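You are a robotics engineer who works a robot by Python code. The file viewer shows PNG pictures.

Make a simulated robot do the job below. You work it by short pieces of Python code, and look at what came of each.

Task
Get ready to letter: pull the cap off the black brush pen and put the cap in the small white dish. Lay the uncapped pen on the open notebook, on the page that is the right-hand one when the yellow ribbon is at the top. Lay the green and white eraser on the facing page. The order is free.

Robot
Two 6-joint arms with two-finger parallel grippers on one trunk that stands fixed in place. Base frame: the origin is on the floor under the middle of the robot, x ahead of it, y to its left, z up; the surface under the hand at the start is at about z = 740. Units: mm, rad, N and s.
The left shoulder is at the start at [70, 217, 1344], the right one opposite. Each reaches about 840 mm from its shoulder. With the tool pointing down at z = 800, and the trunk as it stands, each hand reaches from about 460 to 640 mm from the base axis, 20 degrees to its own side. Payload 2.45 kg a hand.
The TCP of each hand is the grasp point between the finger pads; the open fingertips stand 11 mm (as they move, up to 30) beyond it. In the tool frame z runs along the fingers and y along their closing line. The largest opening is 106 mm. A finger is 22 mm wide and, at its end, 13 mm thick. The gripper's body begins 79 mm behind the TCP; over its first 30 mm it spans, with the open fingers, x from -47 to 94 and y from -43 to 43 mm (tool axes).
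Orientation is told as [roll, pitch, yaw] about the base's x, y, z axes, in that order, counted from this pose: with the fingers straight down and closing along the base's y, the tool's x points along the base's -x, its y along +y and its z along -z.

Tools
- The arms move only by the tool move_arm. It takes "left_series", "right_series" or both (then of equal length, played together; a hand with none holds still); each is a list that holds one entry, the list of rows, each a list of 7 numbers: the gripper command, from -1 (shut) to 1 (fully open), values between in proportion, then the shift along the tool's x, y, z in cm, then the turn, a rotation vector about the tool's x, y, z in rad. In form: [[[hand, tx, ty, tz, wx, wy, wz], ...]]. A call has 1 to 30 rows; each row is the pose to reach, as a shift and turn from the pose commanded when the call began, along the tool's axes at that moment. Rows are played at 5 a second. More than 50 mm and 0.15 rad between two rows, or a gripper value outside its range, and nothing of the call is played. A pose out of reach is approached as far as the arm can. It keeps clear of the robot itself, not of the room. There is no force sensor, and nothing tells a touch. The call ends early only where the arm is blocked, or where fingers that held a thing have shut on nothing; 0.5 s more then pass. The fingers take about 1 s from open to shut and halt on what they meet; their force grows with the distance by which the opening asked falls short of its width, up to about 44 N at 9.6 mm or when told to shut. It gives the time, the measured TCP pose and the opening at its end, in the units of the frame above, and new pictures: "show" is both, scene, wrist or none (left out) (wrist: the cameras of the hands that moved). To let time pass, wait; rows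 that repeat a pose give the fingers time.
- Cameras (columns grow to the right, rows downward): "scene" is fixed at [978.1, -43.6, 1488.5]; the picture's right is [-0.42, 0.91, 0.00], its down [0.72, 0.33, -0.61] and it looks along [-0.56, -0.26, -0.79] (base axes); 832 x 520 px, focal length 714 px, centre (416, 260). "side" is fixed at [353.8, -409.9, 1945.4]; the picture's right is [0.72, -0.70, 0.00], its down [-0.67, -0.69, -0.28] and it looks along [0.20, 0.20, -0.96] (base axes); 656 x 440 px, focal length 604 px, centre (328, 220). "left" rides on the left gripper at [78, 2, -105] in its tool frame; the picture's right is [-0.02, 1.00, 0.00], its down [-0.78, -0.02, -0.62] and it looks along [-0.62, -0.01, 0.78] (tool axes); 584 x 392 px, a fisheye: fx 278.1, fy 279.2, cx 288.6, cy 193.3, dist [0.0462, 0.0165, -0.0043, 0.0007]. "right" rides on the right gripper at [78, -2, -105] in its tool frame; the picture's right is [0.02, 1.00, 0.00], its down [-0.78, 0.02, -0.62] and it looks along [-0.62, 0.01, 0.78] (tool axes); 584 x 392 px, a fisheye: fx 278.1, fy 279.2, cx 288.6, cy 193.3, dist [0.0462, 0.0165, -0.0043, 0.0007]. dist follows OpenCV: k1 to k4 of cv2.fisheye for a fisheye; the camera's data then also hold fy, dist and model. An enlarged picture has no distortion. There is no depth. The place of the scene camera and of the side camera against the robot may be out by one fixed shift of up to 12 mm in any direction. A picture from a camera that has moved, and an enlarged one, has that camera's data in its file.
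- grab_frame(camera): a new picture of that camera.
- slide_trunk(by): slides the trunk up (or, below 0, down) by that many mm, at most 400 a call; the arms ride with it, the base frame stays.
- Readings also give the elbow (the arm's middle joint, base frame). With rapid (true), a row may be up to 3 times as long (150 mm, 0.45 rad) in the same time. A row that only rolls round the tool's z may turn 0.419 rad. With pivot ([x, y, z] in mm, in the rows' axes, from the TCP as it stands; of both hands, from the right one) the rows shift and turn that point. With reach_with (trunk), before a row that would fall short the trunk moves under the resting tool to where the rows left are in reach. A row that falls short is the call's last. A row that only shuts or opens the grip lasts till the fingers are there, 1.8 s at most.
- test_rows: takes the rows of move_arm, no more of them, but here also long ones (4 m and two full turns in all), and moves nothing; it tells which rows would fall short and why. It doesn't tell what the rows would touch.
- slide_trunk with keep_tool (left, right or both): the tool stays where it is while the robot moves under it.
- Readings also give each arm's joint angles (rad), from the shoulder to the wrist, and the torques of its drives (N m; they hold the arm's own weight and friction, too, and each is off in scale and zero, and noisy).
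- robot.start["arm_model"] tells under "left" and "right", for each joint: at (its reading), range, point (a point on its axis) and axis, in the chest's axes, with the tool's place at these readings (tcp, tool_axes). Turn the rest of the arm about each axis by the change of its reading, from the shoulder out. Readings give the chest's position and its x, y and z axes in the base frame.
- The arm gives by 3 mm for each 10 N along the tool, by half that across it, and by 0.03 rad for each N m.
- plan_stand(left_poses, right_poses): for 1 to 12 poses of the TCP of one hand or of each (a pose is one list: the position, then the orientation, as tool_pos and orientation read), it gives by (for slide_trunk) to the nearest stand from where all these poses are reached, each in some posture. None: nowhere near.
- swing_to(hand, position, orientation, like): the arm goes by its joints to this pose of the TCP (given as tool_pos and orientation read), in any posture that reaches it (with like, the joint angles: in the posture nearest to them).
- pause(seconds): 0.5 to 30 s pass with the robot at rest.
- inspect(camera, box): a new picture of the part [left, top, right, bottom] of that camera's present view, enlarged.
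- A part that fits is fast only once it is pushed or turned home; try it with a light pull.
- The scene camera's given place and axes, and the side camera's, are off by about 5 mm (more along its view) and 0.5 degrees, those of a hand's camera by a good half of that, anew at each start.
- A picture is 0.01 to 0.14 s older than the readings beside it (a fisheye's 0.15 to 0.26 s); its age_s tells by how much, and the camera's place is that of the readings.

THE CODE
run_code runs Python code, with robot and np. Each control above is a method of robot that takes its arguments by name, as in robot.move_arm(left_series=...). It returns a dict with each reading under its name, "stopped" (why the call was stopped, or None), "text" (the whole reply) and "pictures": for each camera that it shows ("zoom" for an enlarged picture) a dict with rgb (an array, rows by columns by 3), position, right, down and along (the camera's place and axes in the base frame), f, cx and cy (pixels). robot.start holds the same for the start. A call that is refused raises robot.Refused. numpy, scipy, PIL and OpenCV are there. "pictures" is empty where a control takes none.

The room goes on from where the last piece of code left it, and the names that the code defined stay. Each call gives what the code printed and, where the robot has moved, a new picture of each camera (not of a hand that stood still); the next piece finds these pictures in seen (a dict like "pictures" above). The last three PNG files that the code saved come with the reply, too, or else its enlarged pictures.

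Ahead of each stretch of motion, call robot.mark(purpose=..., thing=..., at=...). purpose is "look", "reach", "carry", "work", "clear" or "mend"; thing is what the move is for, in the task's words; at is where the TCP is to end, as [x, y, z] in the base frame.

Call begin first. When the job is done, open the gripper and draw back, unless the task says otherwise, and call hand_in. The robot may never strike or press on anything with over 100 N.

Request:
begin()

```text
The code runs in /workdir/runs/start0.
t: 0.0
left_tool_pos: [604.2, 12.6, 911.2]
left_orientation: [0.003, 0.002, 0.0]
left_gripper_width: 105.8
left_joint angles: [0.834, -0.36, 0.0, 0.642, -0.239, -1.51, 0.286]
left_joint torques: [16.59, -5.92, -1.91, 7.6, 0.22, 0.13, 0.18]
left_elbow: [298.0, 113.7, 1177.5]
right_tool_pos: [440.5, -361.4, 966.6]
right_orientation: [0.0, 0.002, 0.001]
right_gripper_width: 106.3
right_joint angles: [0.105, 0.63, 0.0, 1.834, 0.663, -1.885, 0.162]
right_joint torques: [13.35, 5.78, -0.07, 5.11, -0.03, -0.01, 0.03]
right_elbow: [125.0, -393.1, 1106.4]
trunk travel left (down, up): [-816.0, 124.0]
chest position: [4.3, -1.7, 1343.1]
chest axes: [[1.0, -0.0002, -0.0031], [0.0002, 1.0, 0.0014], [0.0031, -0.0014, 1.0]]
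at 0 s; pictures: scene, right, left, side
```

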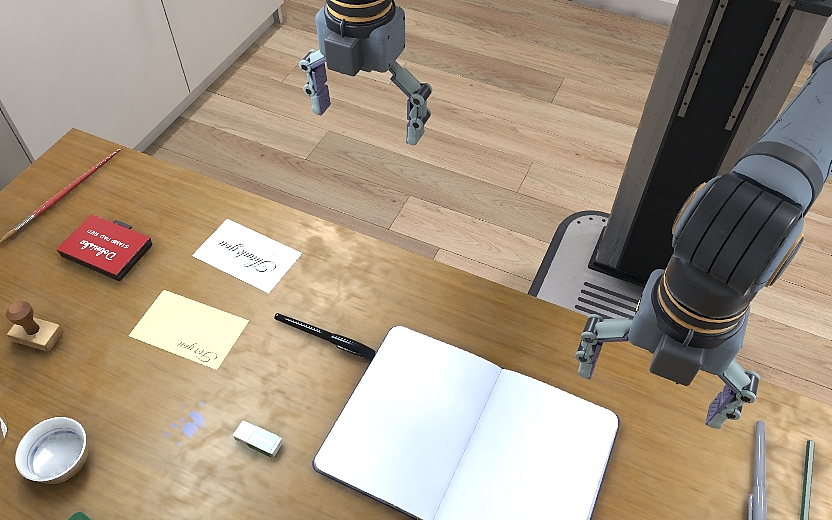

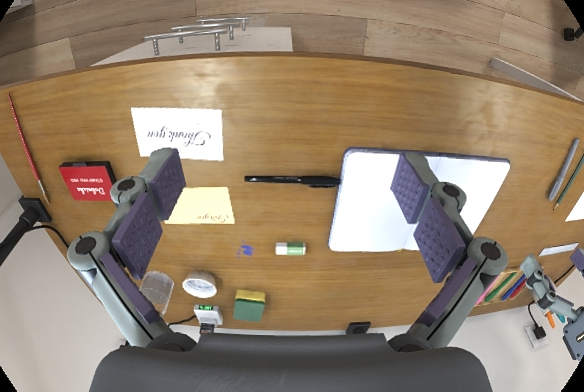

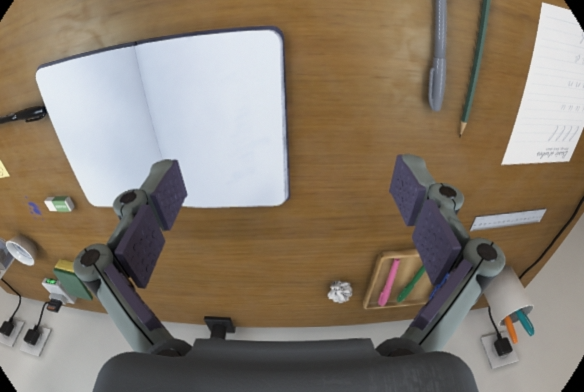

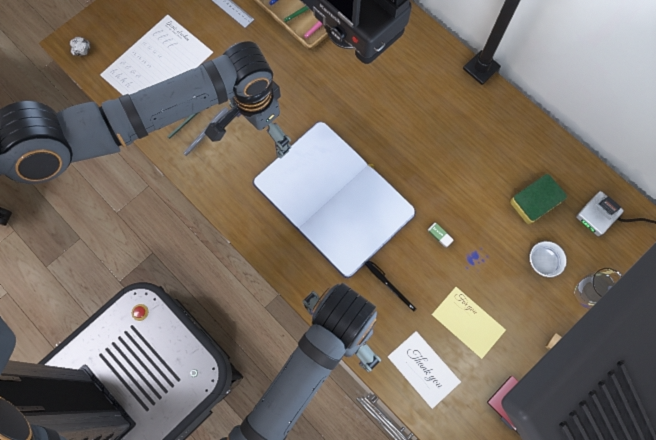

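```python
from PIL import Image
import cv2
print(robot.start.keys())
for k,v in robot.start['pictures'].items():
    print(k,{a:b for a,b in v.items() if a!='rgb'})
print(robot.start['arm_model'])
z1=robot.inspect(camera='scene',box=[260,285,400,375])
z2=robot.inspect(camera='side',box=[345,240,435,320])
z3=robot.inspect(camera='side',box=[240,110,430,290])
print(z1['text'])
print({a:b for a,b in z1['pictures']['zoom'].items() if a!='rgb'})
```

```text
dict_keys(['stopped', 'text', 't', 'left_tool_pos', 'left_orientation', 'left_gripper_width', 'left_joint angles', 'left_joint torques', 'left_elbow', 'right_tool_pos', 'right_orientation', 'right_gripper_width', 'right_joint angles', 'right_joint torques', 'right_elbow', 'trunk travel left (down, up)', 'chest position', 'chest axes', 'pictures', 'arm_model'])
scene {'position': array([ 978.1,  -43.6, 1488.5]), 'right': array([-0.4214,  0.9069,  0.    ]), 'down': array([ 0.7155,  0.3325, -0.6144]), 'along': array([-0.5572, -0.2589, -0.789 ]), 'f': 714.3, 'cx': 416.0, 'cy': 260.0, 'age_s': 0.072}
right {'position': array([ 363.4, -363.1, 1071.9]), 'right': array([-0.0222,  0.9998,  0.0032]), 'down': array([0.7844, 0.0155, 0.6201]), 'along': array([ 0.6199,  0.0162, -0.7845]), 'f': 278.1, 'cx': 288.6, 'cy': 193.3, 'fy': 279.2, 'dist': array([ 0.0462,  0.0165, -0.0043,  0.0007]), 'model': 'fisheye', 'age_s': 0.197}
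left {'position': array([ 528.3,   15.2, 1015.8]), 'right': array([0.0214, 0.9998, 0.0012]), 'down': array([ 0.7834, -0.0176,  0.6212]), 'along': array([ 0.6211, -0.0124, -0.7837]), 'f': 278.1, 'cx': 288.6, 'cy': 193.3, 'fy': 279.2, 'dist': array([ 0.0462,  0.0165, -0.0043,  0.0007]), 'model': 'fisheye', 'age_s': 0.216}
side {'position': array([ 353.8, -409.9, 1945.4]), 'right': array([ 0.7169, -0.6971,  0.    ]), 'down': array([-0.6683, -0.6873, -0.2844]), 'along': array([ 0.1983,  0.2039, -0.9587]), 'f': 604.4, 'cx': 328.0, 'cy': 220.0, 'age_s': 0.071}
{'left': {'at': [0.83462, -0.35884, 0.0, 0.64193, -0.23859, -1.50919, 0.28623], 'range': [[-1.15192, 2.96706], [-0.40143, 2.56563], [0.0, 0.0], [0.03491, 2.51327], [-2.86234, 2.86234], [-2.00713, 0.95993], [-3.00197, 3.00197]], 'point': [[65.8, 149.6, 0.4], [65.8, 218.6, 0.3], [127.9, 187.1, -55.5], [292.7, 113.8, -164.0], [388.0, 78.6, -198.5], [598.0, 16.9, -210.9], [598.2, 16.8, -265.9]], 'axis': [[0.0, -1.0, 0.0014], [0.6692, 0.001, 0.7431], [0.0, 0.0, 0.0], [-0.2609, -0.936, 0.2363], [-0.958, 0.2813, 0.0564], [-0.2817, -0.9595, 0.0003], [-0.0048, 0.0018, 1.0]], 'slides': [False, False, False, False, False, False, False], 'tcp': [599.0, 16.5, -427.9], 'tool_axes': [[-1.0, -0.0006, -0.0048], [-0.0006, 1.0, -0.0018], [0.0048, -0.0018, -1.0]]}, 'right': {'at': [0.10507, 0.63094, 0.0, 1.83382, 0.6641, -1.88461, 0.16162], 'range': [[-1.15192, 2.96706], [-0.40143, 2.56563], [0.0, 0.0], [0.03491, 2.51327], [-2.86234, 2.86234], [-2.00713, 0.95993], [-3.00197, 3.00197]], 'point': [[65.8, -145.8, 0.9], [65.8, -214.8, 1.0], [73.6, -267.6, -70.6], [121.2, -390.7, -234.5], [228.0, -391.7, -224.3], [433.5, -358.0, -155.7], [433.7, -358.1, -210.7]], 'axis': [[0.0, -1.0, 0.0014], [-0.9941, -0.0001, -0.108], [0.0, 0.0, 0.0], [-0.0637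, -0.8067, 0.5876], [0.9373, 0.1538, 0.3128], [0.161, -0.9869, 0.0028], [0.0048, -0.0021, -1.0]], 'slides': [False, False, False, False, False, False, False], 'tcp': [434.5, -358.4, -372.7], 'tool_axes': [[-1.0, -0.0002, -0.0048], [-0.0002, 1.0, -0.0021], [0.0048, -0.0021, -1.0]]}}
5.78 times; it has an f, cx and cy of its own
{'position': array([ 978.1,  -43.6, 1488.5]), 'right': array([-0.4214,  0.9069,  0.    ]), 'down': array([ 0.7155,  0.3325, -0.6144]), 'along': array([-0.5572, -0.2589, -0.789 ]), 'f': 4127.3, 'cx': 912.9, 'cy': -144.4, 'age_s': 0.072}
at 0 s; pictures: 002_zoom.png, 003_zoom.png, 004_zoom.png
```

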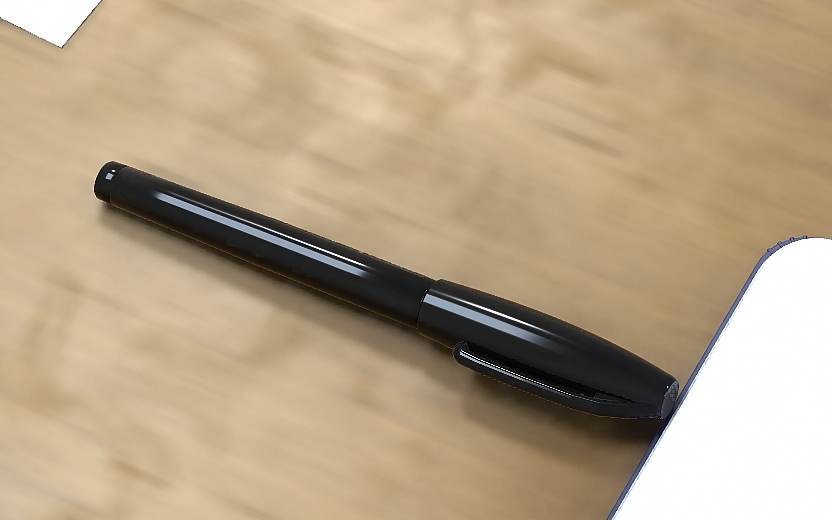

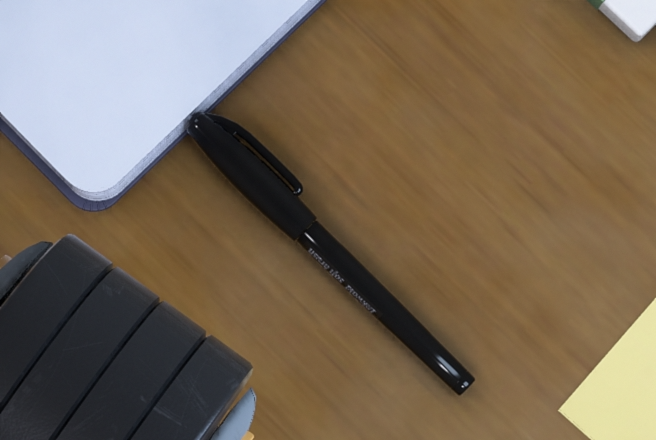

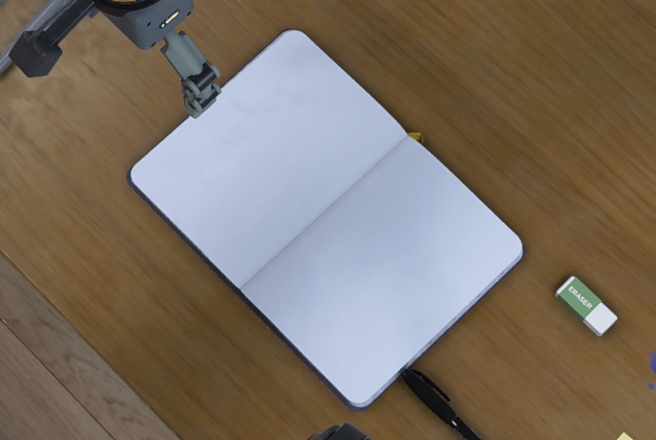

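```python
def ray(p,u,v):
    if p.get('model')=='fisheye':
        K=np.array([[p['f'],0,p['cx']],[0,p['fy'],p['cy']],[0,0,1.]])
        x,y=cv2.fisheye.undistortPoints(np.array([[[u,v]]],float),K,np.array(p['dist']))[0,0]
    else:
        x=(u-p['cx'])/p['f'];y=(v-p['cy'])/p.get('fy',p['f'])
    d=x*np.array(p['right'])+y*np.array(p['down'])+np.array(p['along'])
    return np.array(p['position'],float),d/np.linalg.norm(d)
def onz(p,u,v,z):
    o,d=ray(p,u,v);return o+d*(z-o[2])/d[2]
def tri(*obs):
    A=np.zeros((3,3));b=np.zeros(3);R=[]
    for p,u,v in obs:
        o,d=ray(p,u,v);M=np.eye(3)-np.outer(d,d);A+=M;b+=M@o;R.append((o,M))
    X=np.linalg.solve(A,b)
    return X.round(1),[round(float(np.linalg.norm(M@(X-o))),1) for o,M in R]
def proj(p,X):
    d=np.array(X,float)-p['position'];c=np.array([d@p['right'],d@p['down'],d@p['along']])
    if p.get('model')=='fisheye':
        K=np.array([[p['f'],0,p['cx']],[0,p['fy'],p['cy']],[0,0,1.]])
        return cv2.fisheye.projectPoints(c.reshape(1,1,3),np.zeros(3),np.zeros(3),K,np.array(p['dist']))[0][0,0]
    return np.array([p['cx']+p['f']*c[0]/c[2],p['cy']+p.get('fy',p['f'])*c[1]/c[2]])
np.set_printoptions(suppress=True,precision=3)
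Z1,Z2,Z3=[z['pictures']['zoom'] for z in (z1,z2,z3)]
print('tail',tri((Z1,101,180),(Z2,468,386)))
print('cap mouth',tri((Z1,428,305),(Z2,305,229)))
print('cap end',tri((Z1,670,399),(Z2,194,119)))
def zoom(cam,box):
    return robot.inspect(camera=cam,box=box)['pictures']['zoom']
Z4=zoom('right',[235,145,355,215])
Z5=zoom('scene',[210,400,310,475])
Z6=zoom('right',[255,225,325,272])
```

```text
tail (array([ 600.2, -411.5,  734.4]), [2.7, 2.7])
cap mouth (array([ 598.8, -330.3,  736.3]), [3.1, 3.1])
cap end (array([ 598.4, -272.8,  737.8]), [3.0, 3.0])
at 0 s; pictures: 005_zoom.png, 006_zoom.png, 007_zoom.png
```

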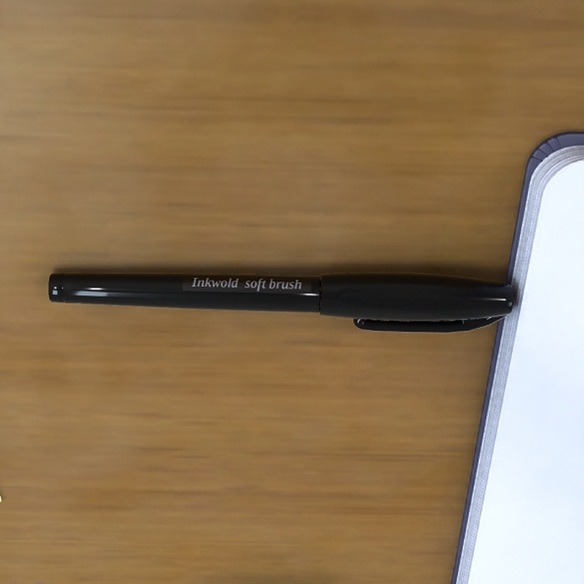

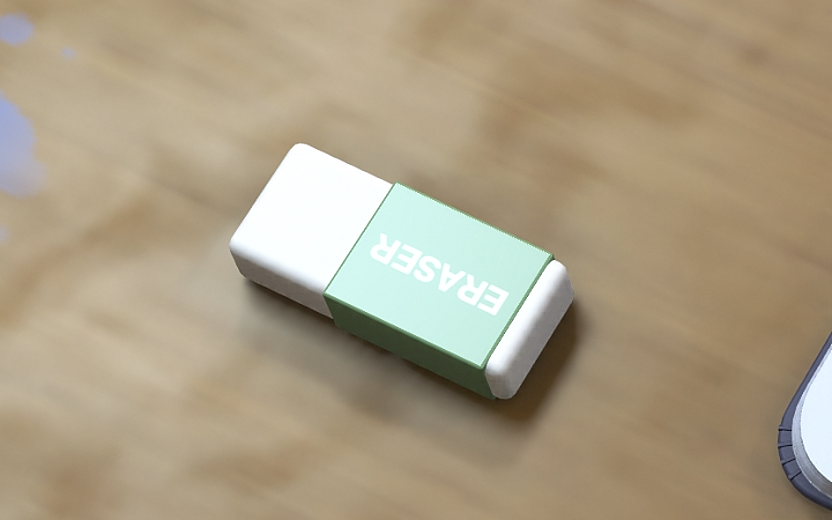

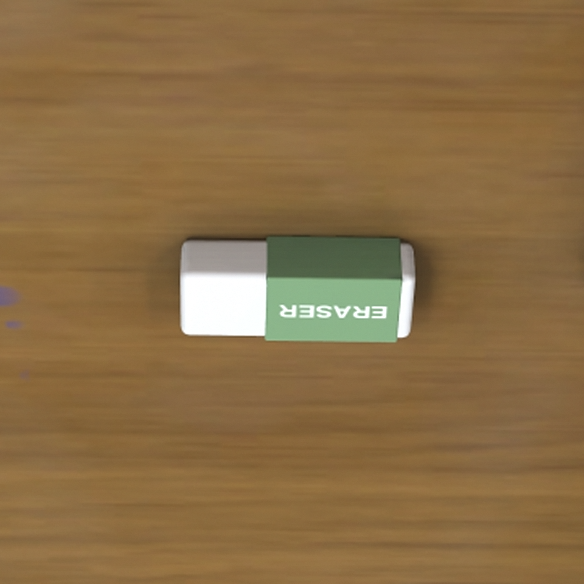

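```python
print('tail',tri((Z1,101,180),(Z2,468,386),(Z4,49,288)))
print('cap mouth',tri((Z1,428,305),(Z2,305,229),(Z4,321,295)))
print('cap end',tri((Z1,670,399),(Z2,194,119),(Z4,516,299)))
for a,b in [((396,183),(267,278)),((553,255),(401,279)),((483,368),(397,342)),((324,293),(266,340))]:
    print(tri((Z5,*a),(Z6,*b)))
Z7=zoom('left',[0,20,200,220])
Z8=zoom('right',[320,100,520,300])
Z9=zoom('scene',[300,310,636,520])
```

```text
tail (array([ 600.5, -414.9,  736.4]), [2.4, 6.1, 7.2])
cap mouth (array([ 599.8, -332.7,  738.1]), [1.4, 5.8, 5.5])
cap end (array([ 599.5, -274.3,  739.4]), [1.3, 4.9, 3.8])
(array([ 742.1, -353.2,  745.2]), [3.9, 3.9])
(array([ 742.1, -323.3,  745.2]), [3.5, 3.5])
(array([ 763.1, -323. ,  746. ]), [3.5, 3.5])
(array([ 763. , -353.1,  745.8]), [3.8, 3.8])
at 0 s; pictures: 008_zoom.png, 009_zoom.png, 010_zoom.png
```

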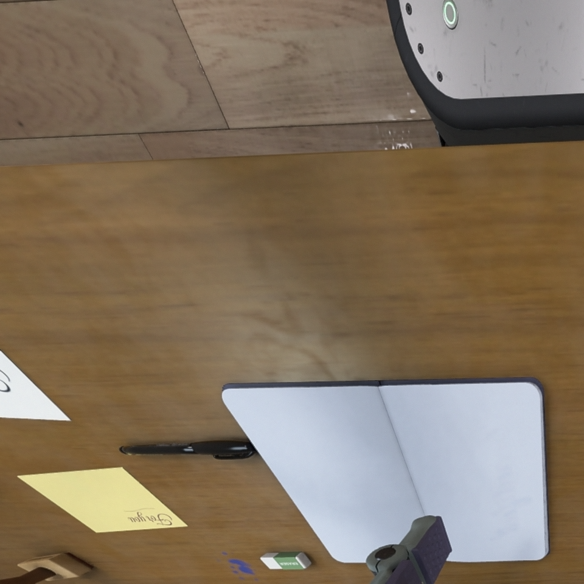

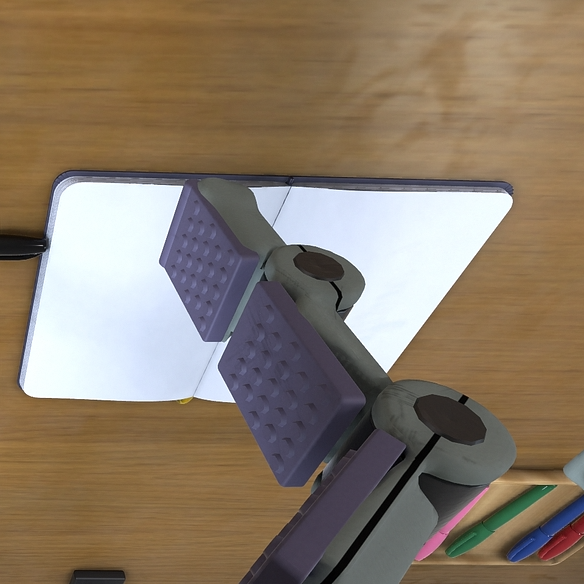

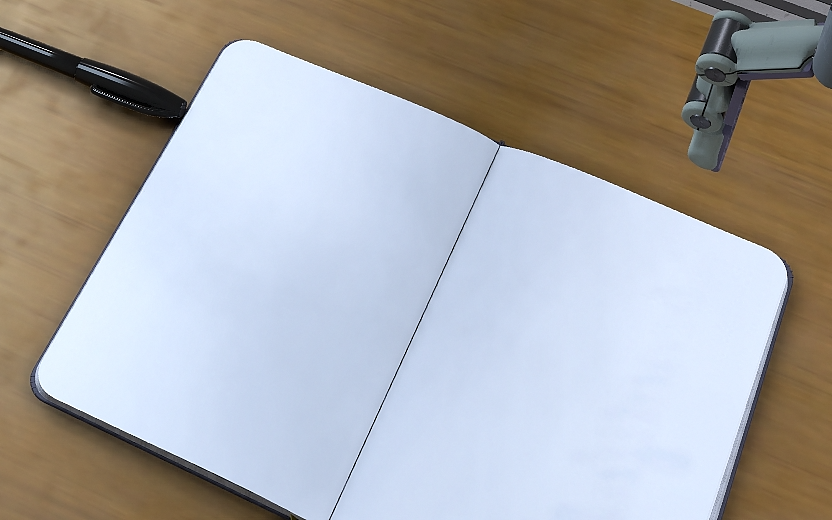

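```python
Za=zoom('scene',[110,205,330,380])
Zb=zoom('side',[375,275,520,420])
Zc=zoom('right',[120,95,260,235])
```

```text
at 0 s; pictures: 011_zoom.png, 012_zoom.png, 013_zoom.png
```

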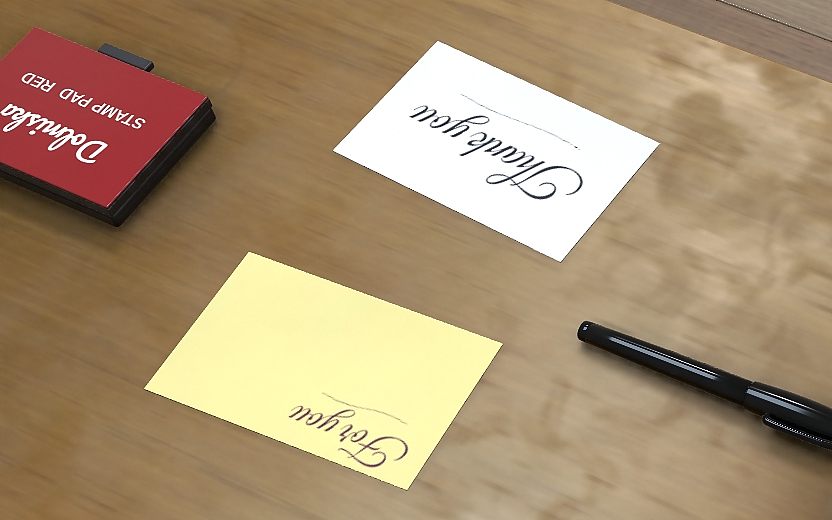

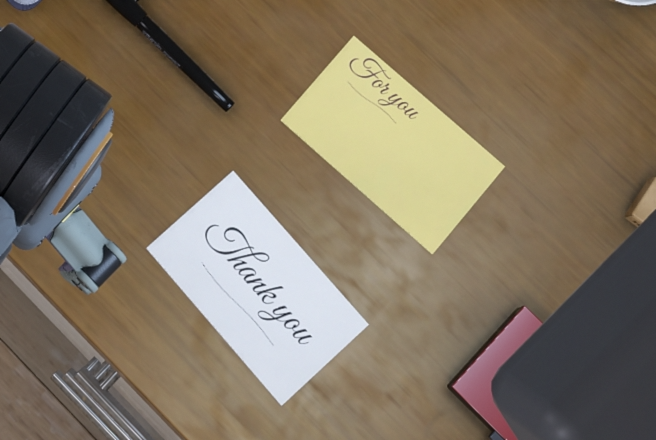

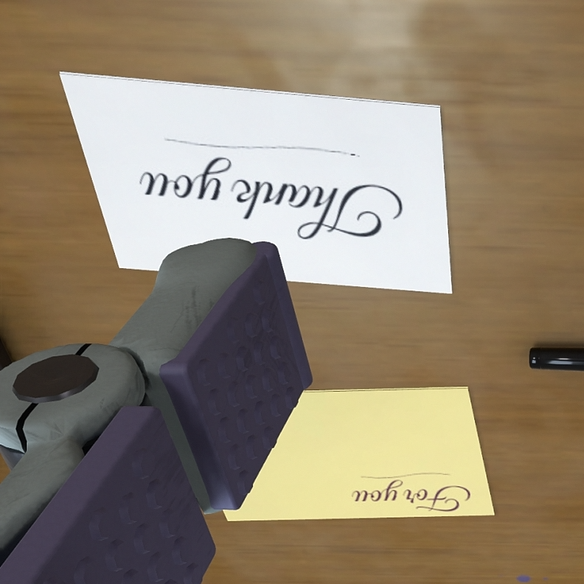

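```python
Zd=zoom('scene',[0,400,130,500])
Ze=zoom('side',[505,225,625,310])
Zf=zoom('right',[165,250,235,320])
```

```text
at 0 s; pictures: 014_zoom.png, 015_zoom.png, 016_zoom.png
```

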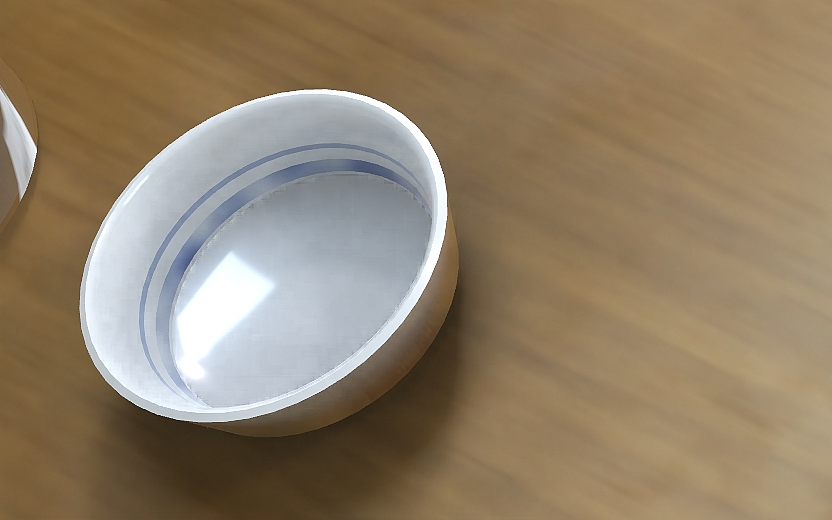

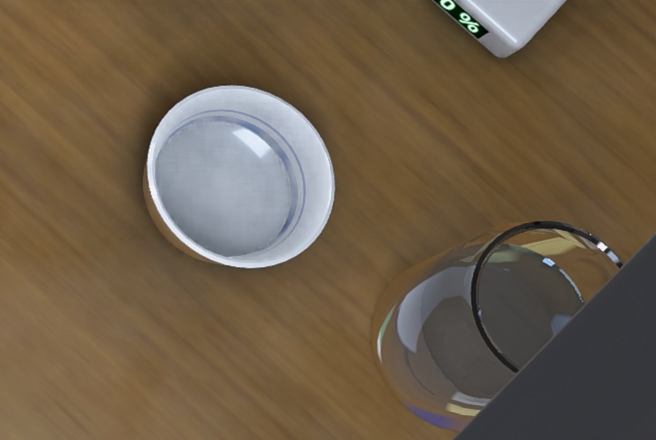

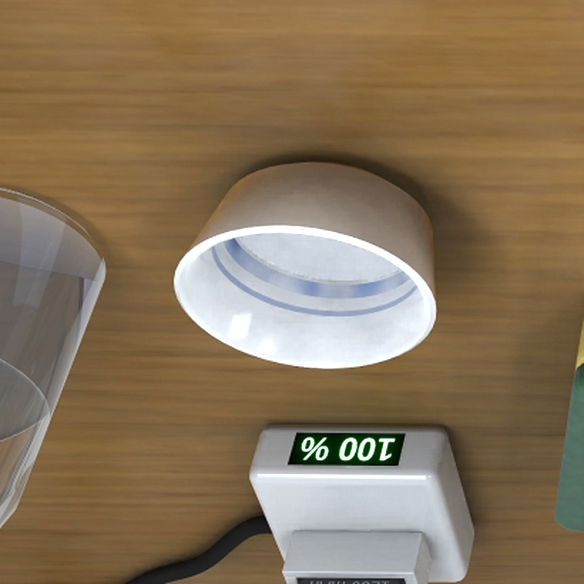

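```python
from scipy.optimize import least_squares
from scipy.spatial.transform import Rotation as Rot
for n,c in dict(Z1='scene',Z2='side',Z3='side',Z4='right',Z5='scene',Z6='right',Z7='left',Z8='right',Z9='scene',Za='scene',Zb='side',Zc='right',Zd='scene',Ze='side',Zf='right').items(): globals()[n]['cam']=c
S0=robot.start['pictures']
for k in S0: S0[k]['cam']=k
OBS={
'wA':[(Za,437,41),(Zb,282,405),(Zc,60,72)],
'wB':[(Za,659,143),(Zb,147,248),(Zc,440,105)],
'wC':[(Za,562,262),(Zb,233,170),(Zc,452,293),(Z7,70,420)],
'wD':[(Za,333,151),(Zb,368,324),(Zc,119,267)],
'yA':[(Za,249,252),(Zb,432,254),(Z7,18,476)],
'yB':[(Za,503,343),(Zb,281,121),(Zc,468,388),(Z7,122,467)],
'yC':[(Za,408,490),(Zb,354,36),(Zc,494,515),(Z7,188,526)],
'yD':[(Za,144,389),(Zb,505,166),(Zc,227,521),(Z7,97,532)],
'spN':[(Z9,500,146),(Z3,241,289),(Z8,291,185),(Z7,380,385)],
'spF':[(Z3,408,135),(Z8,194,398)],
'e1':[(Z5,396,183),(Z6,267,278)],'e2':[(Z5,553,255),(Z6,401,279)],'e3':[(Z5,483,368),(Z6,397,342)],'e4':[(Z5,324,293),(Z6,266,340)],
'tail':[(Z1,101,180),(Z2,468,386),(Z4,49,288),(Z7,120,450)],
'mouth':[(Z1,428,305),(Z2,305,229),(Z4,321,295)],
'capend':[(Z1,670,399),(Z2,194,119),(Z4,516,299)],
}
CAMS=['scene','side','right','left']
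def corr(p,par):
    i=CAMS.index(p['cam']);w=par[6*i:6*i+3];t=par[6*i+3:6*i+6]
    A=np.array([p['right'],p['down'],p['along']]).T
    A2=A@Rot.from_rotvec(w).as_matrix()
    q={k:v for k,v in p.items() if k!='rgb'}
    q['right'],q['down'],q['along']=A2.T
    q['position']=np.array(p['position'])+A@t+(par[24:27] if i<2 else 0)
    return q
def bundle(OBS):
    names=list(OBS)
    x0=np.concatenate([np.zeros(27),[738]]+[tri(*OBS[n])[0] for n in names])
    def res(x):
        r=[]
        for i in range(4):
            s=1 if i<2 else .55
            r+=list(x[6*i:6*i+3]/(0.006*s))+list(x[6*i+3:6*i+6]/(np.array([3.5,3.5,6])*s))
        r+=list(x[24:27]/5)
        r.append((x[27]-740)/6)
        for j,n in enumerate(names):
            X=x[28+3*j:31+3*j]
            for p,u,v in OBS[n]:
                r+=list((proj(corr(p,x),X)-[u,v])/(1.5 if n not in('tail','mouth','capend') else 4))
            if n[0] in 'wy': r.append((X[2]-x[27]-0.5)/0.3)
        return np.array(r)
    s=least_squares(res,x0,x_scale='jac')
    C=np.linalg.inv(s.jac.T@s.jac);sd=np.sqrt(np.diag(C))
    print('cost',s.cost,'table',s.x[27],sd[27]);print(s.x[:24].reshape(4,6),s.x[24:27])
    for j,n in enumerate(names): print(n,s.x[28+3*j:31+3*j].round(1),sd[28+3*j:31+3*j].round(1))
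    return s.x[:27]
PAR=bundle(OBS)
```

```text
cost 8.43539560018125 table 741.7127311506999 2.6311298656463404
[[ 0.003 -0.001 -0.002 -0.552 -2.446 -2.683]
 [-0.001  0.004  0.001  1.008  0.239 -1.325]
 [-0.002  0.001 -0.002  0.147  1.517  3.185]
 [ 0.001 -0.002  0.003  0.39  -1.989 -0.694]] [-1.093 -4.156  5.28 ]
wA [ 486.2 -570.1  742.2] [2.  2.7 2.7]
wB [ 494.8 -443.5  742.2] [2.  2.2 2.6]
wC [ 570.4 -448.3  742.2] [2.1 2.2 2.6]
wD [ 561.6 -575.3  742.2] [2.1 2.7 2.6]
yA [ 623.9 -574.5  742.2] [2.3 2.7 2.6]
yB [ 617.  -447.8  742.3] [2.1 2.2 2.6]
yC [ 692.6 -443.8  742.2] [2.3 2.2 2.6]
yD [ 699.5 -570.8  742.2] [2.4 2.7 2.6]
spN [ 549.7 -134.2  746.7] [2.  1.8 2.7]
spF [ 750.1 -135.8  749.4] [3.2 2.4 3.9]
e1 [ 737.7 -356.   753. ] [2.4 2.  2.6]
e2 [ 737.6 -326.5  752.9] [2.4 2.  2.6]
e3 [ 758.6 -326.2  753.4] [2.5 2.  2.6]
e4 [ 758.6 -355.9  753.3] [2.5 2.  2.6]
tail [ 598.8 -419.5  746.3] [2.2 2.2 2.8]
mouth [ 597.9 -338.2  748.2] [2.1 2.  2.8]
capend [ 597.4 -280.5  749.7] [2.1 1.9 2.8]
at 0 s; pictures: none, as the robot has not moved
```

```python
C=lambda p:corr(p,PAR)
def fitcircle(obs,x0):
    def res(x):
        r=[]
        for p,pts in obs:
            for u,v in pts:
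                X=onz(p,u,v,x[2]);r.append(np.hypot(*(X[:2]-x[:2]))-x[3])
        return r
    s=least_squares(res,x0);return s.x,np.abs(s.fun).max()
print('dish rim',fitcircle([(C(Zd),[(80,305),(320,89),(447,200),(200,422),(130,185),(390,340)]),(C(Ze),[(147,170),(232,85),(335,185),(250,268)]),(C(Zf),[(174,280),(280,226),(437,312),(330,368)])],[850,-520,770,38]))
print('dish floor',fitcircle([(C(Zd),[(172,330),(345,173),(230,220),(420,200)]),(C(Ze),[(220,122),(291,195),(270,142)]),(C(Zf),[(320,282),(250,255),(400,272)])],[850,-520,745,30]))
print('glass rim ~',[onz(C(Ze),u,v,841).round() for u,v in [(472,290),(540,221),(620,262),(515,370)]])
print('glass base ~',[onz(C(Ze),u,v,741).round() for u,v in [(376,345),(400,280),(440,428)]])
print('nb',[onz(C(Z3),u,v,751).round() for u,v in [(125,176),(292,23),(528,248),(357,412)]])
print('eraser ends',[onz(C(Z5),u,v,752).round(1) for u,v in [(299,139),(227,246),(574,268),(503,382)]])
sd=C(S0['side'])
for n,uv,z in [('sponge',(538,196),770),('charger',(600,212),770),('stand',(482,68),760),('stamp',(553,341),760)]: print(n,onz(sd,*uv,z).round())
print('stamp',onz(C(S0['scene']),36,335,755))
for n,(u,v) in dict(b1=(75,273),b2=(75,303),b3=(310,277),b4=(310,312),c1=(325,275),c2=(325,315),c3=(390,274),c4=(390,318),clip=(390,332),cliptip=(354,322),e1=(510,286),e2=(510,313)).items(): print(n,onz(C(Z4),u,v,748).round(1))
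for n,(u,v) in dict(b1=(453,389),b2=(470,373),b3=(299,241),b4=(318,223),c1=(294,239),c2=(316,219),c3=(248,196),c4=(272,171),clip=(281,163),cliptip=(301,192)).items(): print(n,onz(C(Z2),u,v,748).round(1))
```

```text
dish rim (array([ 858.296, -534.263,  770.727,   36.081]), np.float64(0.6714242688347838))
dish floor (array([ 858.469, -534.383,  748.118,   27.823]), np.float64(0.9735573372853885))
glass rim ~ [array([ 856., -612.,  841.]), array([ 893., -613.,  841.]), array([ 902., -643.,  841.]), array([ 844., -641.,  841.])]
glass base ~ [array([ 857., -617.,  741.]), array([ 884., -608.,  741.]), array([ 850., -655.,  741.])]
nb [array([547.,   8., 751.]), array([751.,  11., 751.]), array([ 749., -280.,  751.]), array([ 545., -279.,  751.])]
eraser ends [array([ 737.5, -374.9,  752. ]), array([ 758., -375.,  752.]), array([ 737.7, -322.6,  752. ]), array([ 758.8, -322.7,  752. ])]
sponge [ 947. -434.  770.]
charger [1011. -545.  770.]
stand [1094. -153.  760.]
stamp [ 744. -647.  760.]
stamp [ 750.842 -665.089  755.   ]
b1 [ 591.7 -411.3  748. ]
b2 [ 602.7 -412.   748. ]
b3 [ 591.6 -341.7  748. ]
b4 [ 604.5 -341.1  748. ]
c1 [ 590.7 -337.3  748. ]
c2 [ 605.5 -336.5  748. ]
c3 [ 590.  -318.1  748. ]
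c4 [ 606.2 -316.7  748. ]
clip [ 611.5 -316.2  748. ]
cliptip [ 608.  -327.5  748. ]
e1 [ 593.5 -281.9  748. ]
e2 [ 603.5 -280.4  748. ]
b1 [ 593.8 -415.8  748. ]
b2 [ 602.5 -416.1  748. ]
b3 [ 592.8 -339.1  748. ]
b4 [ 602.6 -339.4  748. ]
c1 [ 592.  -337.4  748. ]
c2 [ 603.1 -337.8  748. ]
c3 [ 591.4 -314.4  748. ]
c4 [ 604.4 -314.   748. ]
clip [ 608.9 -314.2  748. ]
cliptip [ 606.4 -327.   748. ]
at 0 s; pictures: none, as the robot has not moved
```

```python
AM=robot.start['arm_model']
CH_P=np.array(robot.start['chest position']);CH_A=np.array(robot.start['chest axes']).T
R0=np.diag([-1.,1,-1])
def RofO(o): return Rot.from_euler('xyz',o).as_matrix()@R0
def OofR(R): return Rot.from_matrix(R@R0.T).as_euler('xyz')
def rot(ax,deg): 
    a=np.array({'x':[1,0,0],'y':[0,1,0],'z':[0,0,1]}[ax] if isinstance(ax,str) else ax,float)
    return Rot.from_rotvec(a/np.linalg.norm(a)*np.radians(deg)).as_matrix()
def fk(h,q,cz):
    m=AM[h];R=np.eye(3);t=np.zeros(3);pts=[]
    for i in range(7):
        p=np.array(m['point'][i]);a=np.array(m['axis'][i])
        pts.append(R@p+t)
        if i==2: continue
        Ri=Rot.from_rotvec(a/np.linalg.norm(a)*(q[i]-m['at'][i])).as_matrix()
        t=t+R@(p-Ri@p);R=R@Ri
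    c=np.array([CH_P[0],CH_P[1],cz])
    return c+CH_A@(R@np.array(m['tcp'])+t),CH_A@R@np.array(m['tool_axes']).T,[c+CH_A@p for p in pts]
IDX=[0,1,3,4,5,6]
def ik(h,P,R,cz,q0):
    rg=np.array(AM[h]['range'])[IDX]
    def res(x):
        q=np.zeros(7);q[IDX]=x;p,r,_=fk(h,q,cz)
        return np.concatenate([p-P,200*Rot.from_matrix(r@R.T).as_rotvec()])
    s=least_squares(res,np.clip(np.array(q0)[IDX],rg[:,0]+1e-3,rg[:,1]-1e-3),bounds=(rg[:,0],rg[:,1]))
    q=np.zeros(7);q[IDX]=s.x
    return q,float(np.linalg.norm(s.fun))
qR=np.array(robot.start['right_joint angles']);qL=np.array(robot.start['left_joint angles'])
print(fk('right',qR,1343.1)[0],fk('left',qL,1343.1)[0])
Rer=rot('y',-33)@R0
Rpk=rot('x',-12)@rot('z',90)@R0
print(Rer[:,2],Rpk[:,2],Rpk[:,0])
for cz in (1220,1190,1160):
    print(cz)
    q=qR
    for n,P,R in [('pre-er',[705,-349,835],Rer),('er',[739,-349,773],Rer),('er up',[730,-330,830],Rer),('er put',[640,-62,783],Rer),('prepen',[598,-300,840],Rpk),('pen',[598,-313,772],Rpk)]:
        q,e=ik('right',np.array(P,float),R,cz,q);print(' ',n,q,round(e,1),fk('right',q,cz)[2][3].round())
for th in (12,15,18):
  Rd=rot('z',-22)@rot('y',-(90-th))@rot('z',180)@R0
  G=np.array([858.3,-534.3,784])-4*np.array([np.cos(.384),-np.sin(.384),0])
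  P=G-25*Rd[:,2]
  for cz in (850,880,910,940):
    for q0 in ([1.4,.38,0,.5,0,-.3,2.9],[1.4,.38,0,.5,0,-.3,-2.9],[1.4,.38,0,.5,2.8,.3,0]):
        q,e=ik('right',P,Rd,cz,q0);print(th,cz,q,round(e,1),fk('right',q,cz)[2][3].round())
  print(robot.plan_stand(right_poses=[list(P)+list(OofR(Rd))])['text'])
Zg=zoom('side',[436,230,656,440])
Zh=zoom('right',[0,150,130,300])
```

```text
[ 437.531 -359.484  968.437] [601.412  14.622 913.215]
[ 0.545  0.    -0.839] [ 0.    -0.208 -0.978] [-0.    -0.978  0.208]
1220
  pre-er [ 0.651  0.272  0.     1.013  0.304 -1.111 -0.159] 0.0 [ 267. -296. 1010.]
  er [ 1.018  0.214  0.     0.191  0.315 -0.661 -0.344] 2.4 [ 333. -280. 1093.]
  er up [ 0.764  0.213  0.     0.828  0.244 -1.034 -0.167] 0.0 [ 293. -279. 1031.]
  er put [ 0.384 -0.363  0.     1.225 -0.412 -1.059  0.138] 0.0 [ 202. -111.  974.]
  prepen [ 0.672  0.083  0.     1.13  -0.148 -1.79  -1.655] 0.0 [ 278. -241. 1007.]
  pen [ 0.663  0.1    0.     0.931 -0.13  -1.584 -1.635] 0.0 [ 276. -246. 1005.]
1190
  pre-er [ 0.66   0.284  0.     1.09   0.305 -1.194 -0.14 ] 0.0 [ 269. -300.  983.]
  er [ 0.88   0.227  0.     0.538  0.285 -0.87  -0.255] 0.0 [ 312. -283. 1029.]
  er up [ 0.762  0.222  0.     0.923  0.242 -1.125 -0.148] 0.0 [ 292. -282. 1001.]
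  er put [ 0.386 -0.387  0.     1.31  -0.42  -1.141  0.107] 0.0 [ 201. -104.  946.]
  prepen [ 0.694  0.086  0.     1.188 -0.149 -1.868 -1.671] 0.0 [ 282. -242.  981.]
  pen [ 0.661  0.105  0.     1.027 -0.127 -1.677 -1.649] 0.0 [ 275. -248.  975.]
1160
  pre-er [ 0.679  0.295  0.     1.151  0.307 -1.273 -0.124] 0.0 [ 272. -303.  957.]
  er [ 0.839  0.238  0.     0.702  0.276 -0.99  -0.217] 0.0 [ 305. -287.  989.]
  er up [ 0.773  0.23   0.     0.996  0.242 -1.208 -0.133] 0.0 [ 294. -284.  974.]
  er put [ 0.403 -0.401  0.     1.378 -0.414 -1.223  0.077] 2.2 [ 205. -100.  920.]
  prepen [ 0.724  0.089  0.     1.232 -0.153 -1.942 -1.686] 0.0 [ 289. -243.  958.]
  pen [ 0.67   0.11   0.     1.105 -0.125 -1.762 -1.663] 0.0 [ 277. -249.  947.]
12 850 [ 1.277  0.42   0.     0.467  0.255 -0.41   3.002] 14.0 [ 339. -338.  800.]
12 850 [ 1.195  0.398  0.     0.617  0.009 -0.476 -3.002] 3.3 [ 336. -332.  777.]
12 850 [1.522 0.365 0.    0.035 2.862 0.208 0.295] 14.2 [ 349. -323.  867.]
12 880 [ 1.245  0.414  0.     0.43   0.266 -0.34   3.002] 12.9 [ 338. -336.  821.]
12 880 [ 1.158  0.398  0.     0.589  0.021 -0.414 -3.002] 1.8 [ 333. -332.  798.]
12 880 [1.468 0.368 0.    0.035 2.862 0.154 0.316] 12.0 [ 349. -324.  882.]
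12 910 [ 1.417  0.385  0.     0.035  0.197 -0.105  3.002] 7.4 [ 347. -328.  898.]
12 910 [ 1.138  0.394  0.     0.532  0.026 -0.34  -3.002] 0.6 [ 332. -331.  822.]
12 910 [1.416 0.37  0.    0.035 2.862 0.101 0.336] 8.4 [ 349. -324.  897.]
12 940 [ 1.365  0.38   0.     0.035  0.216 -0.054  3.002] 3.0 [ 347. -327.  913.]
12 940 [ 1.144  0.387  0.     0.431  0.02  -0.244 -3.002] 0.0 [ 333. -329.  853.]
12 940 [1.364 0.372 0.    0.035 2.862 0.052 0.356] 3.5 [ 348. -325.  913.]
by: None
15 850 [ 1.547  0.395  0.     0.035  0.146 -0.286  3.002] 10.2 [ 345. -331.  874.]
15 850 [ 1.238  0.391  0.     0.579 -0.006 -0.528 -3.002] 5.4 [ 340. -330.  789.]
15 850 [1.543 0.359 0.    0.035 2.862 0.28  0.285] 14.1 [ 349. -321.  872.]
15 880 [ 1.493  0.392  0.     0.035  0.167 -0.233  3.002] 9.1 [ 347. -330.  889.]
15 880 [ 1.197  0.392  0.     0.559  0.007 -0.471 -3.002] 3.8 [ 337. -330.  808.]
15 880 [1.489 0.362 0.    0.035 2.862 0.227 0.306] 12.5 [ 350. -322.  887.]
15 910 [ 1.439  0.389  0.     0.035  0.188 -0.179  3.002] 6.6 [ 347. -329.  904.]
15 910 [ 1.172  0.39   0.     0.51   0.014 -0.4   -3.002] 2.6 [ 335. -330.  831.]
15 910 [1.436 0.364 0.    0.035 2.862 0.173 0.327] 9.7 [ 350. -323.  903.]
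15 940 [ 1.386  0.384  0.     0.035  0.208 -0.126  3.002] 3.3 [ 347. -328.  919.]
15 940 [ 1.174  0.384  0.     0.416  0.01  -0.308 -3.002] 1.8 [ 336. -328.  861.]
15 940 [1.384 0.366 0.    0.035 2.862 0.121 0.348] 6.2 [ 349. -323.  918.]
by: None
18 850 [ 1.567  0.397  0.     0.035  0.137 -0.353  3.002] 8.6 [ 345. -332.  879.]
18 850 [ 1.293  0.383  0.     0.517 -0.026 -0.569 -3.002] 7.5 [ 344. -328.  803.]
18 850 [1.562 0.354 0.    0.035 2.862 0.347 0.275] 14.7 [ 349. -320.  878.]
18 880 [ 1.514  0.395  0.     0.035  0.158 -0.302  3.002] 7.7 [ 346. -331.  894.]
18 880 [ 1.246  0.385  0.     0.508 -0.01  -0.517 -3.002] 6.0 [ 341. -328.  821.]
18 880 [1.509 0.357 0.    0.035 2.862 0.295 0.297] 13.5 [ 350. -321.  893.]
18 910 [ 1.46   0.392  0.     0.035  0.179 -0.25   3.002] 6.0 [ 347. -330.  910.]
18 910 [ 1.219  0.384  0.     0.465 -0.002 -0.45  -3.002] 4.7 [ 339. -328.  843.]
18 910 [1.456 0.359 0.    0.035 2.862 0.242 0.318] 11.5 [ 350. -321.  908.]
18 940 [ 1.407  0.388  0.     0.035  0.199 -0.197  3.002] 4.3 [ 347. -329.  925.]
18 940 [ 1.221  0.379  0.     0.369 -0.006 -0.356 -3.002] 3.8 [ 340. -327.  874.]
18 940 [1.404 0.361 0.    0.035 2.862 0.189 0.339] 9.3 [ 350. -322.  923.]
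by: None
at 0 s; pictures: scene, side, 020_zoom.png, 021_zoom.png
```

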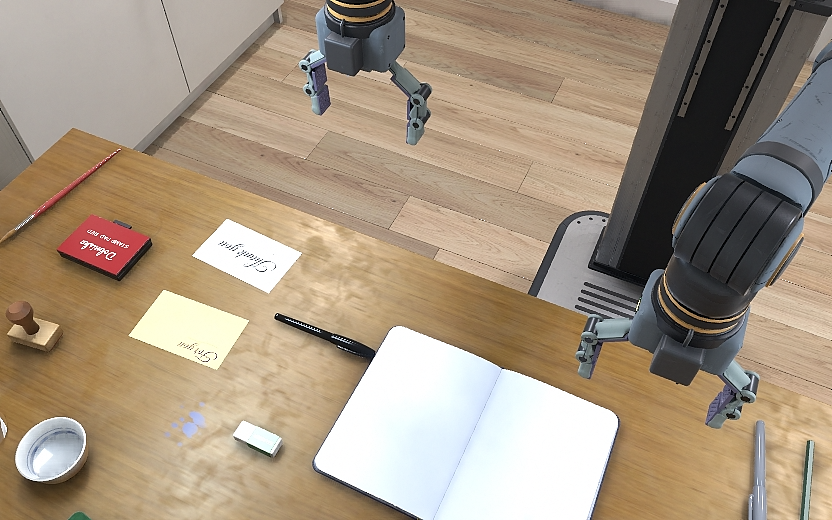

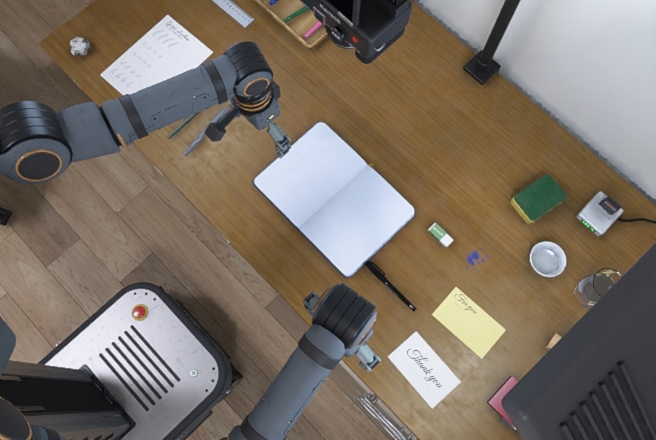

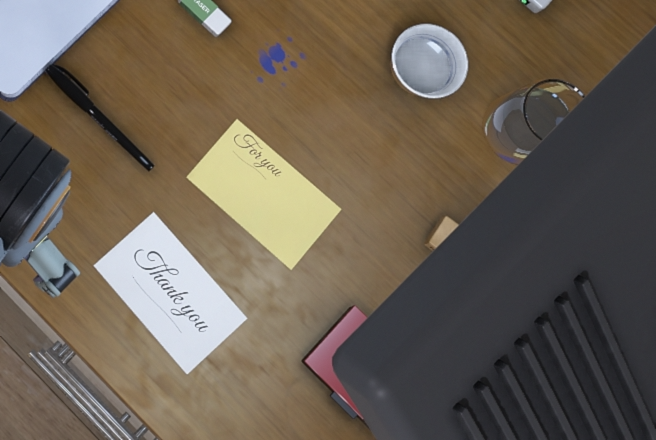

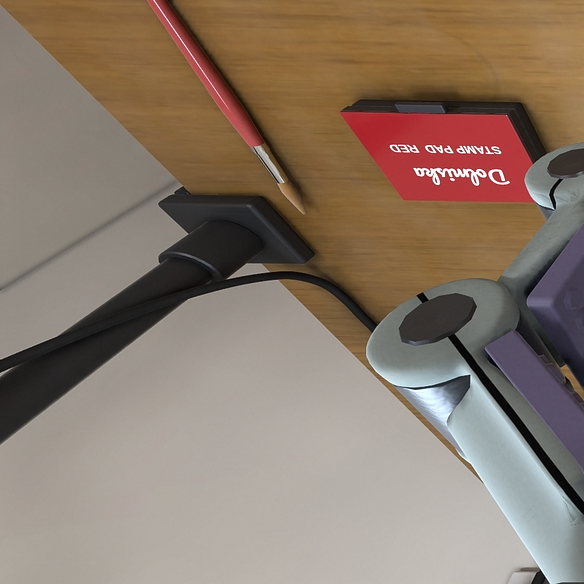

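```python
import time
DISH=np.array([858.3,-534.3]);SH=np.array([70.,-216.5]);U=(DISH-SH)/np.linalg.norm(DISH-SH);U3=np.r_[U,0]
t0=time.time()
for roll in (160,):
  for th in (8,14,20,30):
    Rd=rot('z',-22)@rot('y',-(90-th))@rot('z',roll)@R0
    for back in (0,5,10,15,20,30,40,60):
        G=np.r_[DISH,784]-back*U3
        P=G-25*Rd[:,2]
        r=robot.plan_stand(right_poses=[list(P)+list(OofR(Rd))])
        print(roll,th,back,P.round(),r['text'])
print(time.time()-t0)
```

```text
160 8 0 [ 835. -525.  787.] by: None
160 8 5 [ 831. -523.  787.] by: None
160 8 10 [ 826. -521.  787.] by: None
160 8 15 [ 821. -519.  787.] by: None
160 8 20 [ 817. -518.  787.] by: -500.0
160 8 30 [ 808. -514.  787.] by: -500.0
160 8 40 [ 798. -510.  787.] by: -500.0
160 8 60 [ 780. -503.  787.] by: -500.0
160 14 0 [ 836. -525.  790.] by: None
160 14 5 [ 831. -523.  790.] by: None
160 14 10 [ 827. -521.  790.] by: None
160 14 15 [ 822. -520.  790.] by: None
160 14 20 [ 817. -518.  790.] by: None
160 14 30 [ 808. -514.  790.] by: -500.0
160 14 40 [ 799. -510.  790.] by: -500.0
160 14 60 [ 780. -503.  790.] by: -500.0
160 20 0 [ 837. -525.  793.] by: None
160 20 5 [ 832. -524.  793.] by: None
160 20 10 [ 827. -522.  793.] by: None
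160 20 15 [ 823. -520.  793.] by: None
160 20 20 [ 818. -518.  793.] by: None
160 20 30 [ 809. -514.  793.] by: None
160 20 40 [ 799. -511.  793.] by: -400.0
160 20 60 [ 781. -503.  793.] by: -400.0
160 30 0 [ 838. -526.  796.] by: None
160 30 5 [ 834. -524.  796.] by: None
160 30 10 [ 829. -522.  796.] by: None
160 30 15 [ 824. -521.  796.] by: None
160 30 20 [ 820. -519.  796.] by: None
160 30 30 [ 810. -515.  796.] by: None
160 30 40 [ 801. -511.  796.] by: None
160 30 60 [ 783. -504.  796.] by: -400.0
3.619154214859009
at 0 s; pictures: scene, side
```

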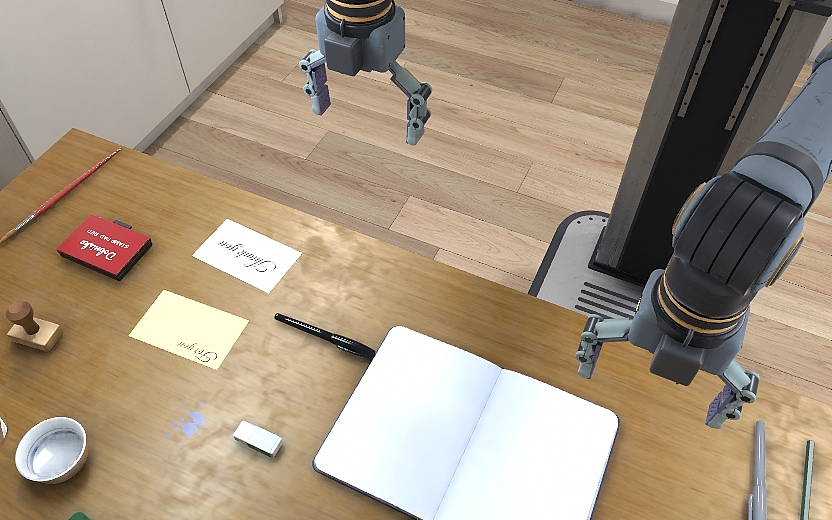

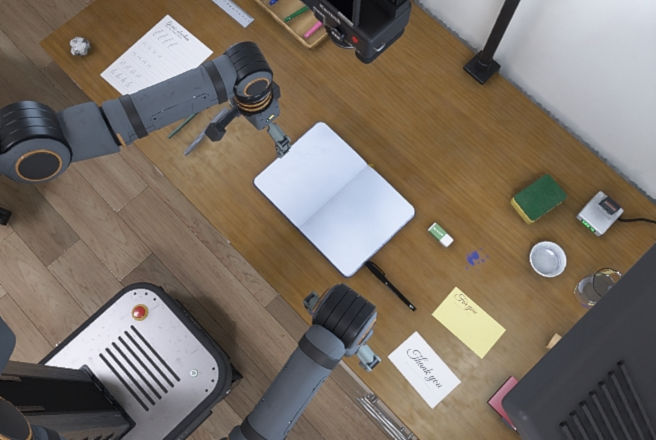

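```python
CMD={'right':(np.array(robot.start['right_tool_pos'],float),RofO(robot.start['right_orientation'])),'left':(np.array(robot.start['left_tool_pos'],float),RofO(robot.start['left_orientation']))}
def gcmd(w): return float(np.clip(w/53.-1,-1,1))
def row(h,P,R,w,base=None):
    P0,Rc=base or CMD[h]
    return [gcmd(w)]+list(map(float,Rc.T@(np.array(P)-P0)/10))+list(map(float,Rot.from_matrix(Rc.T@R).as_rotvec()))
for q4 in (0.9,0.75,0.65,0.55,0.45,0.35,0.2):
    q=np.array([1.3-q4/2,.39,0,q4,0,-.4,0]);p,R,pts=fk('right',q,1343.1)
    qm=(q+qR)/2;pm,Rm,_=fk('right',qm,1343.1)
    r=robot.test_rows(right_series=[[row('right',pm,Rm,106),row('right',p,R,106)]])
    print(q4,np.linalg.norm(pts[5]-pts[1]).round(1),p.round(),r['text'])
for ex in (3,6,10,15,30):
    d=(pts[5]-pts[1]);d/=np.linalg.norm(d)
    r=robot.test_rows(right_series=[[row('right',pm,Rm,106),row('right',p+ex*d,R,106)]]);print(ex,r['text'])
```

```text
0.9 584.1 [ 807. -487. 1186.] every row is in reach
0.75 598.7 [ 811. -505. 1163.] every row is in reach
0.65 606.5 [ 812. -514. 1148.] every row is in reach
0.55 612.8 [ 811. -522. 1134.] every row is in reach
0.45 617.6 [ 808. -527. 1119.] every row is in reach
0.35 620.9 [ 804. -531. 1105.] every row is in reach
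0.2 622.9 [ 795. -533. 1085.] every row is in reach
3 every row is in reach
6 right hand would fall short: row 2 (row 2: the arm is stretched; short by 7.0 mm and 0.017 rad; the last pose is in reach with the trunk moved by -50.0 mm; with reach_with the robot looks for a place from which the rows are in reach)
10 right hand would fall short: row 2 (row 2: the arm is stretched; short by 13.0 mm and 0.035 rad; the last pose is in reach with the trunk moved by -50.0 mm; with reach_with the robot looks for a place from which the rows are in reach)
15 right hand would fall short: row 2 (row 2: the arm is stretched; short by 24.0 mm and 0.07 rad; the last pose is in reach with the trunk moved by -100.0 mm; with reach_with the robot looks for a place from which the rows are in reach)
30 right hand would fall short: row 2 (row 2: the arm is stretched; short by 50.0 mm and 0.14 rad; no clear posture reaches the last pose from here; with reach_with the robot looks for a place from which the rows are in reach)
at 0 s; pictures: scene, side
```

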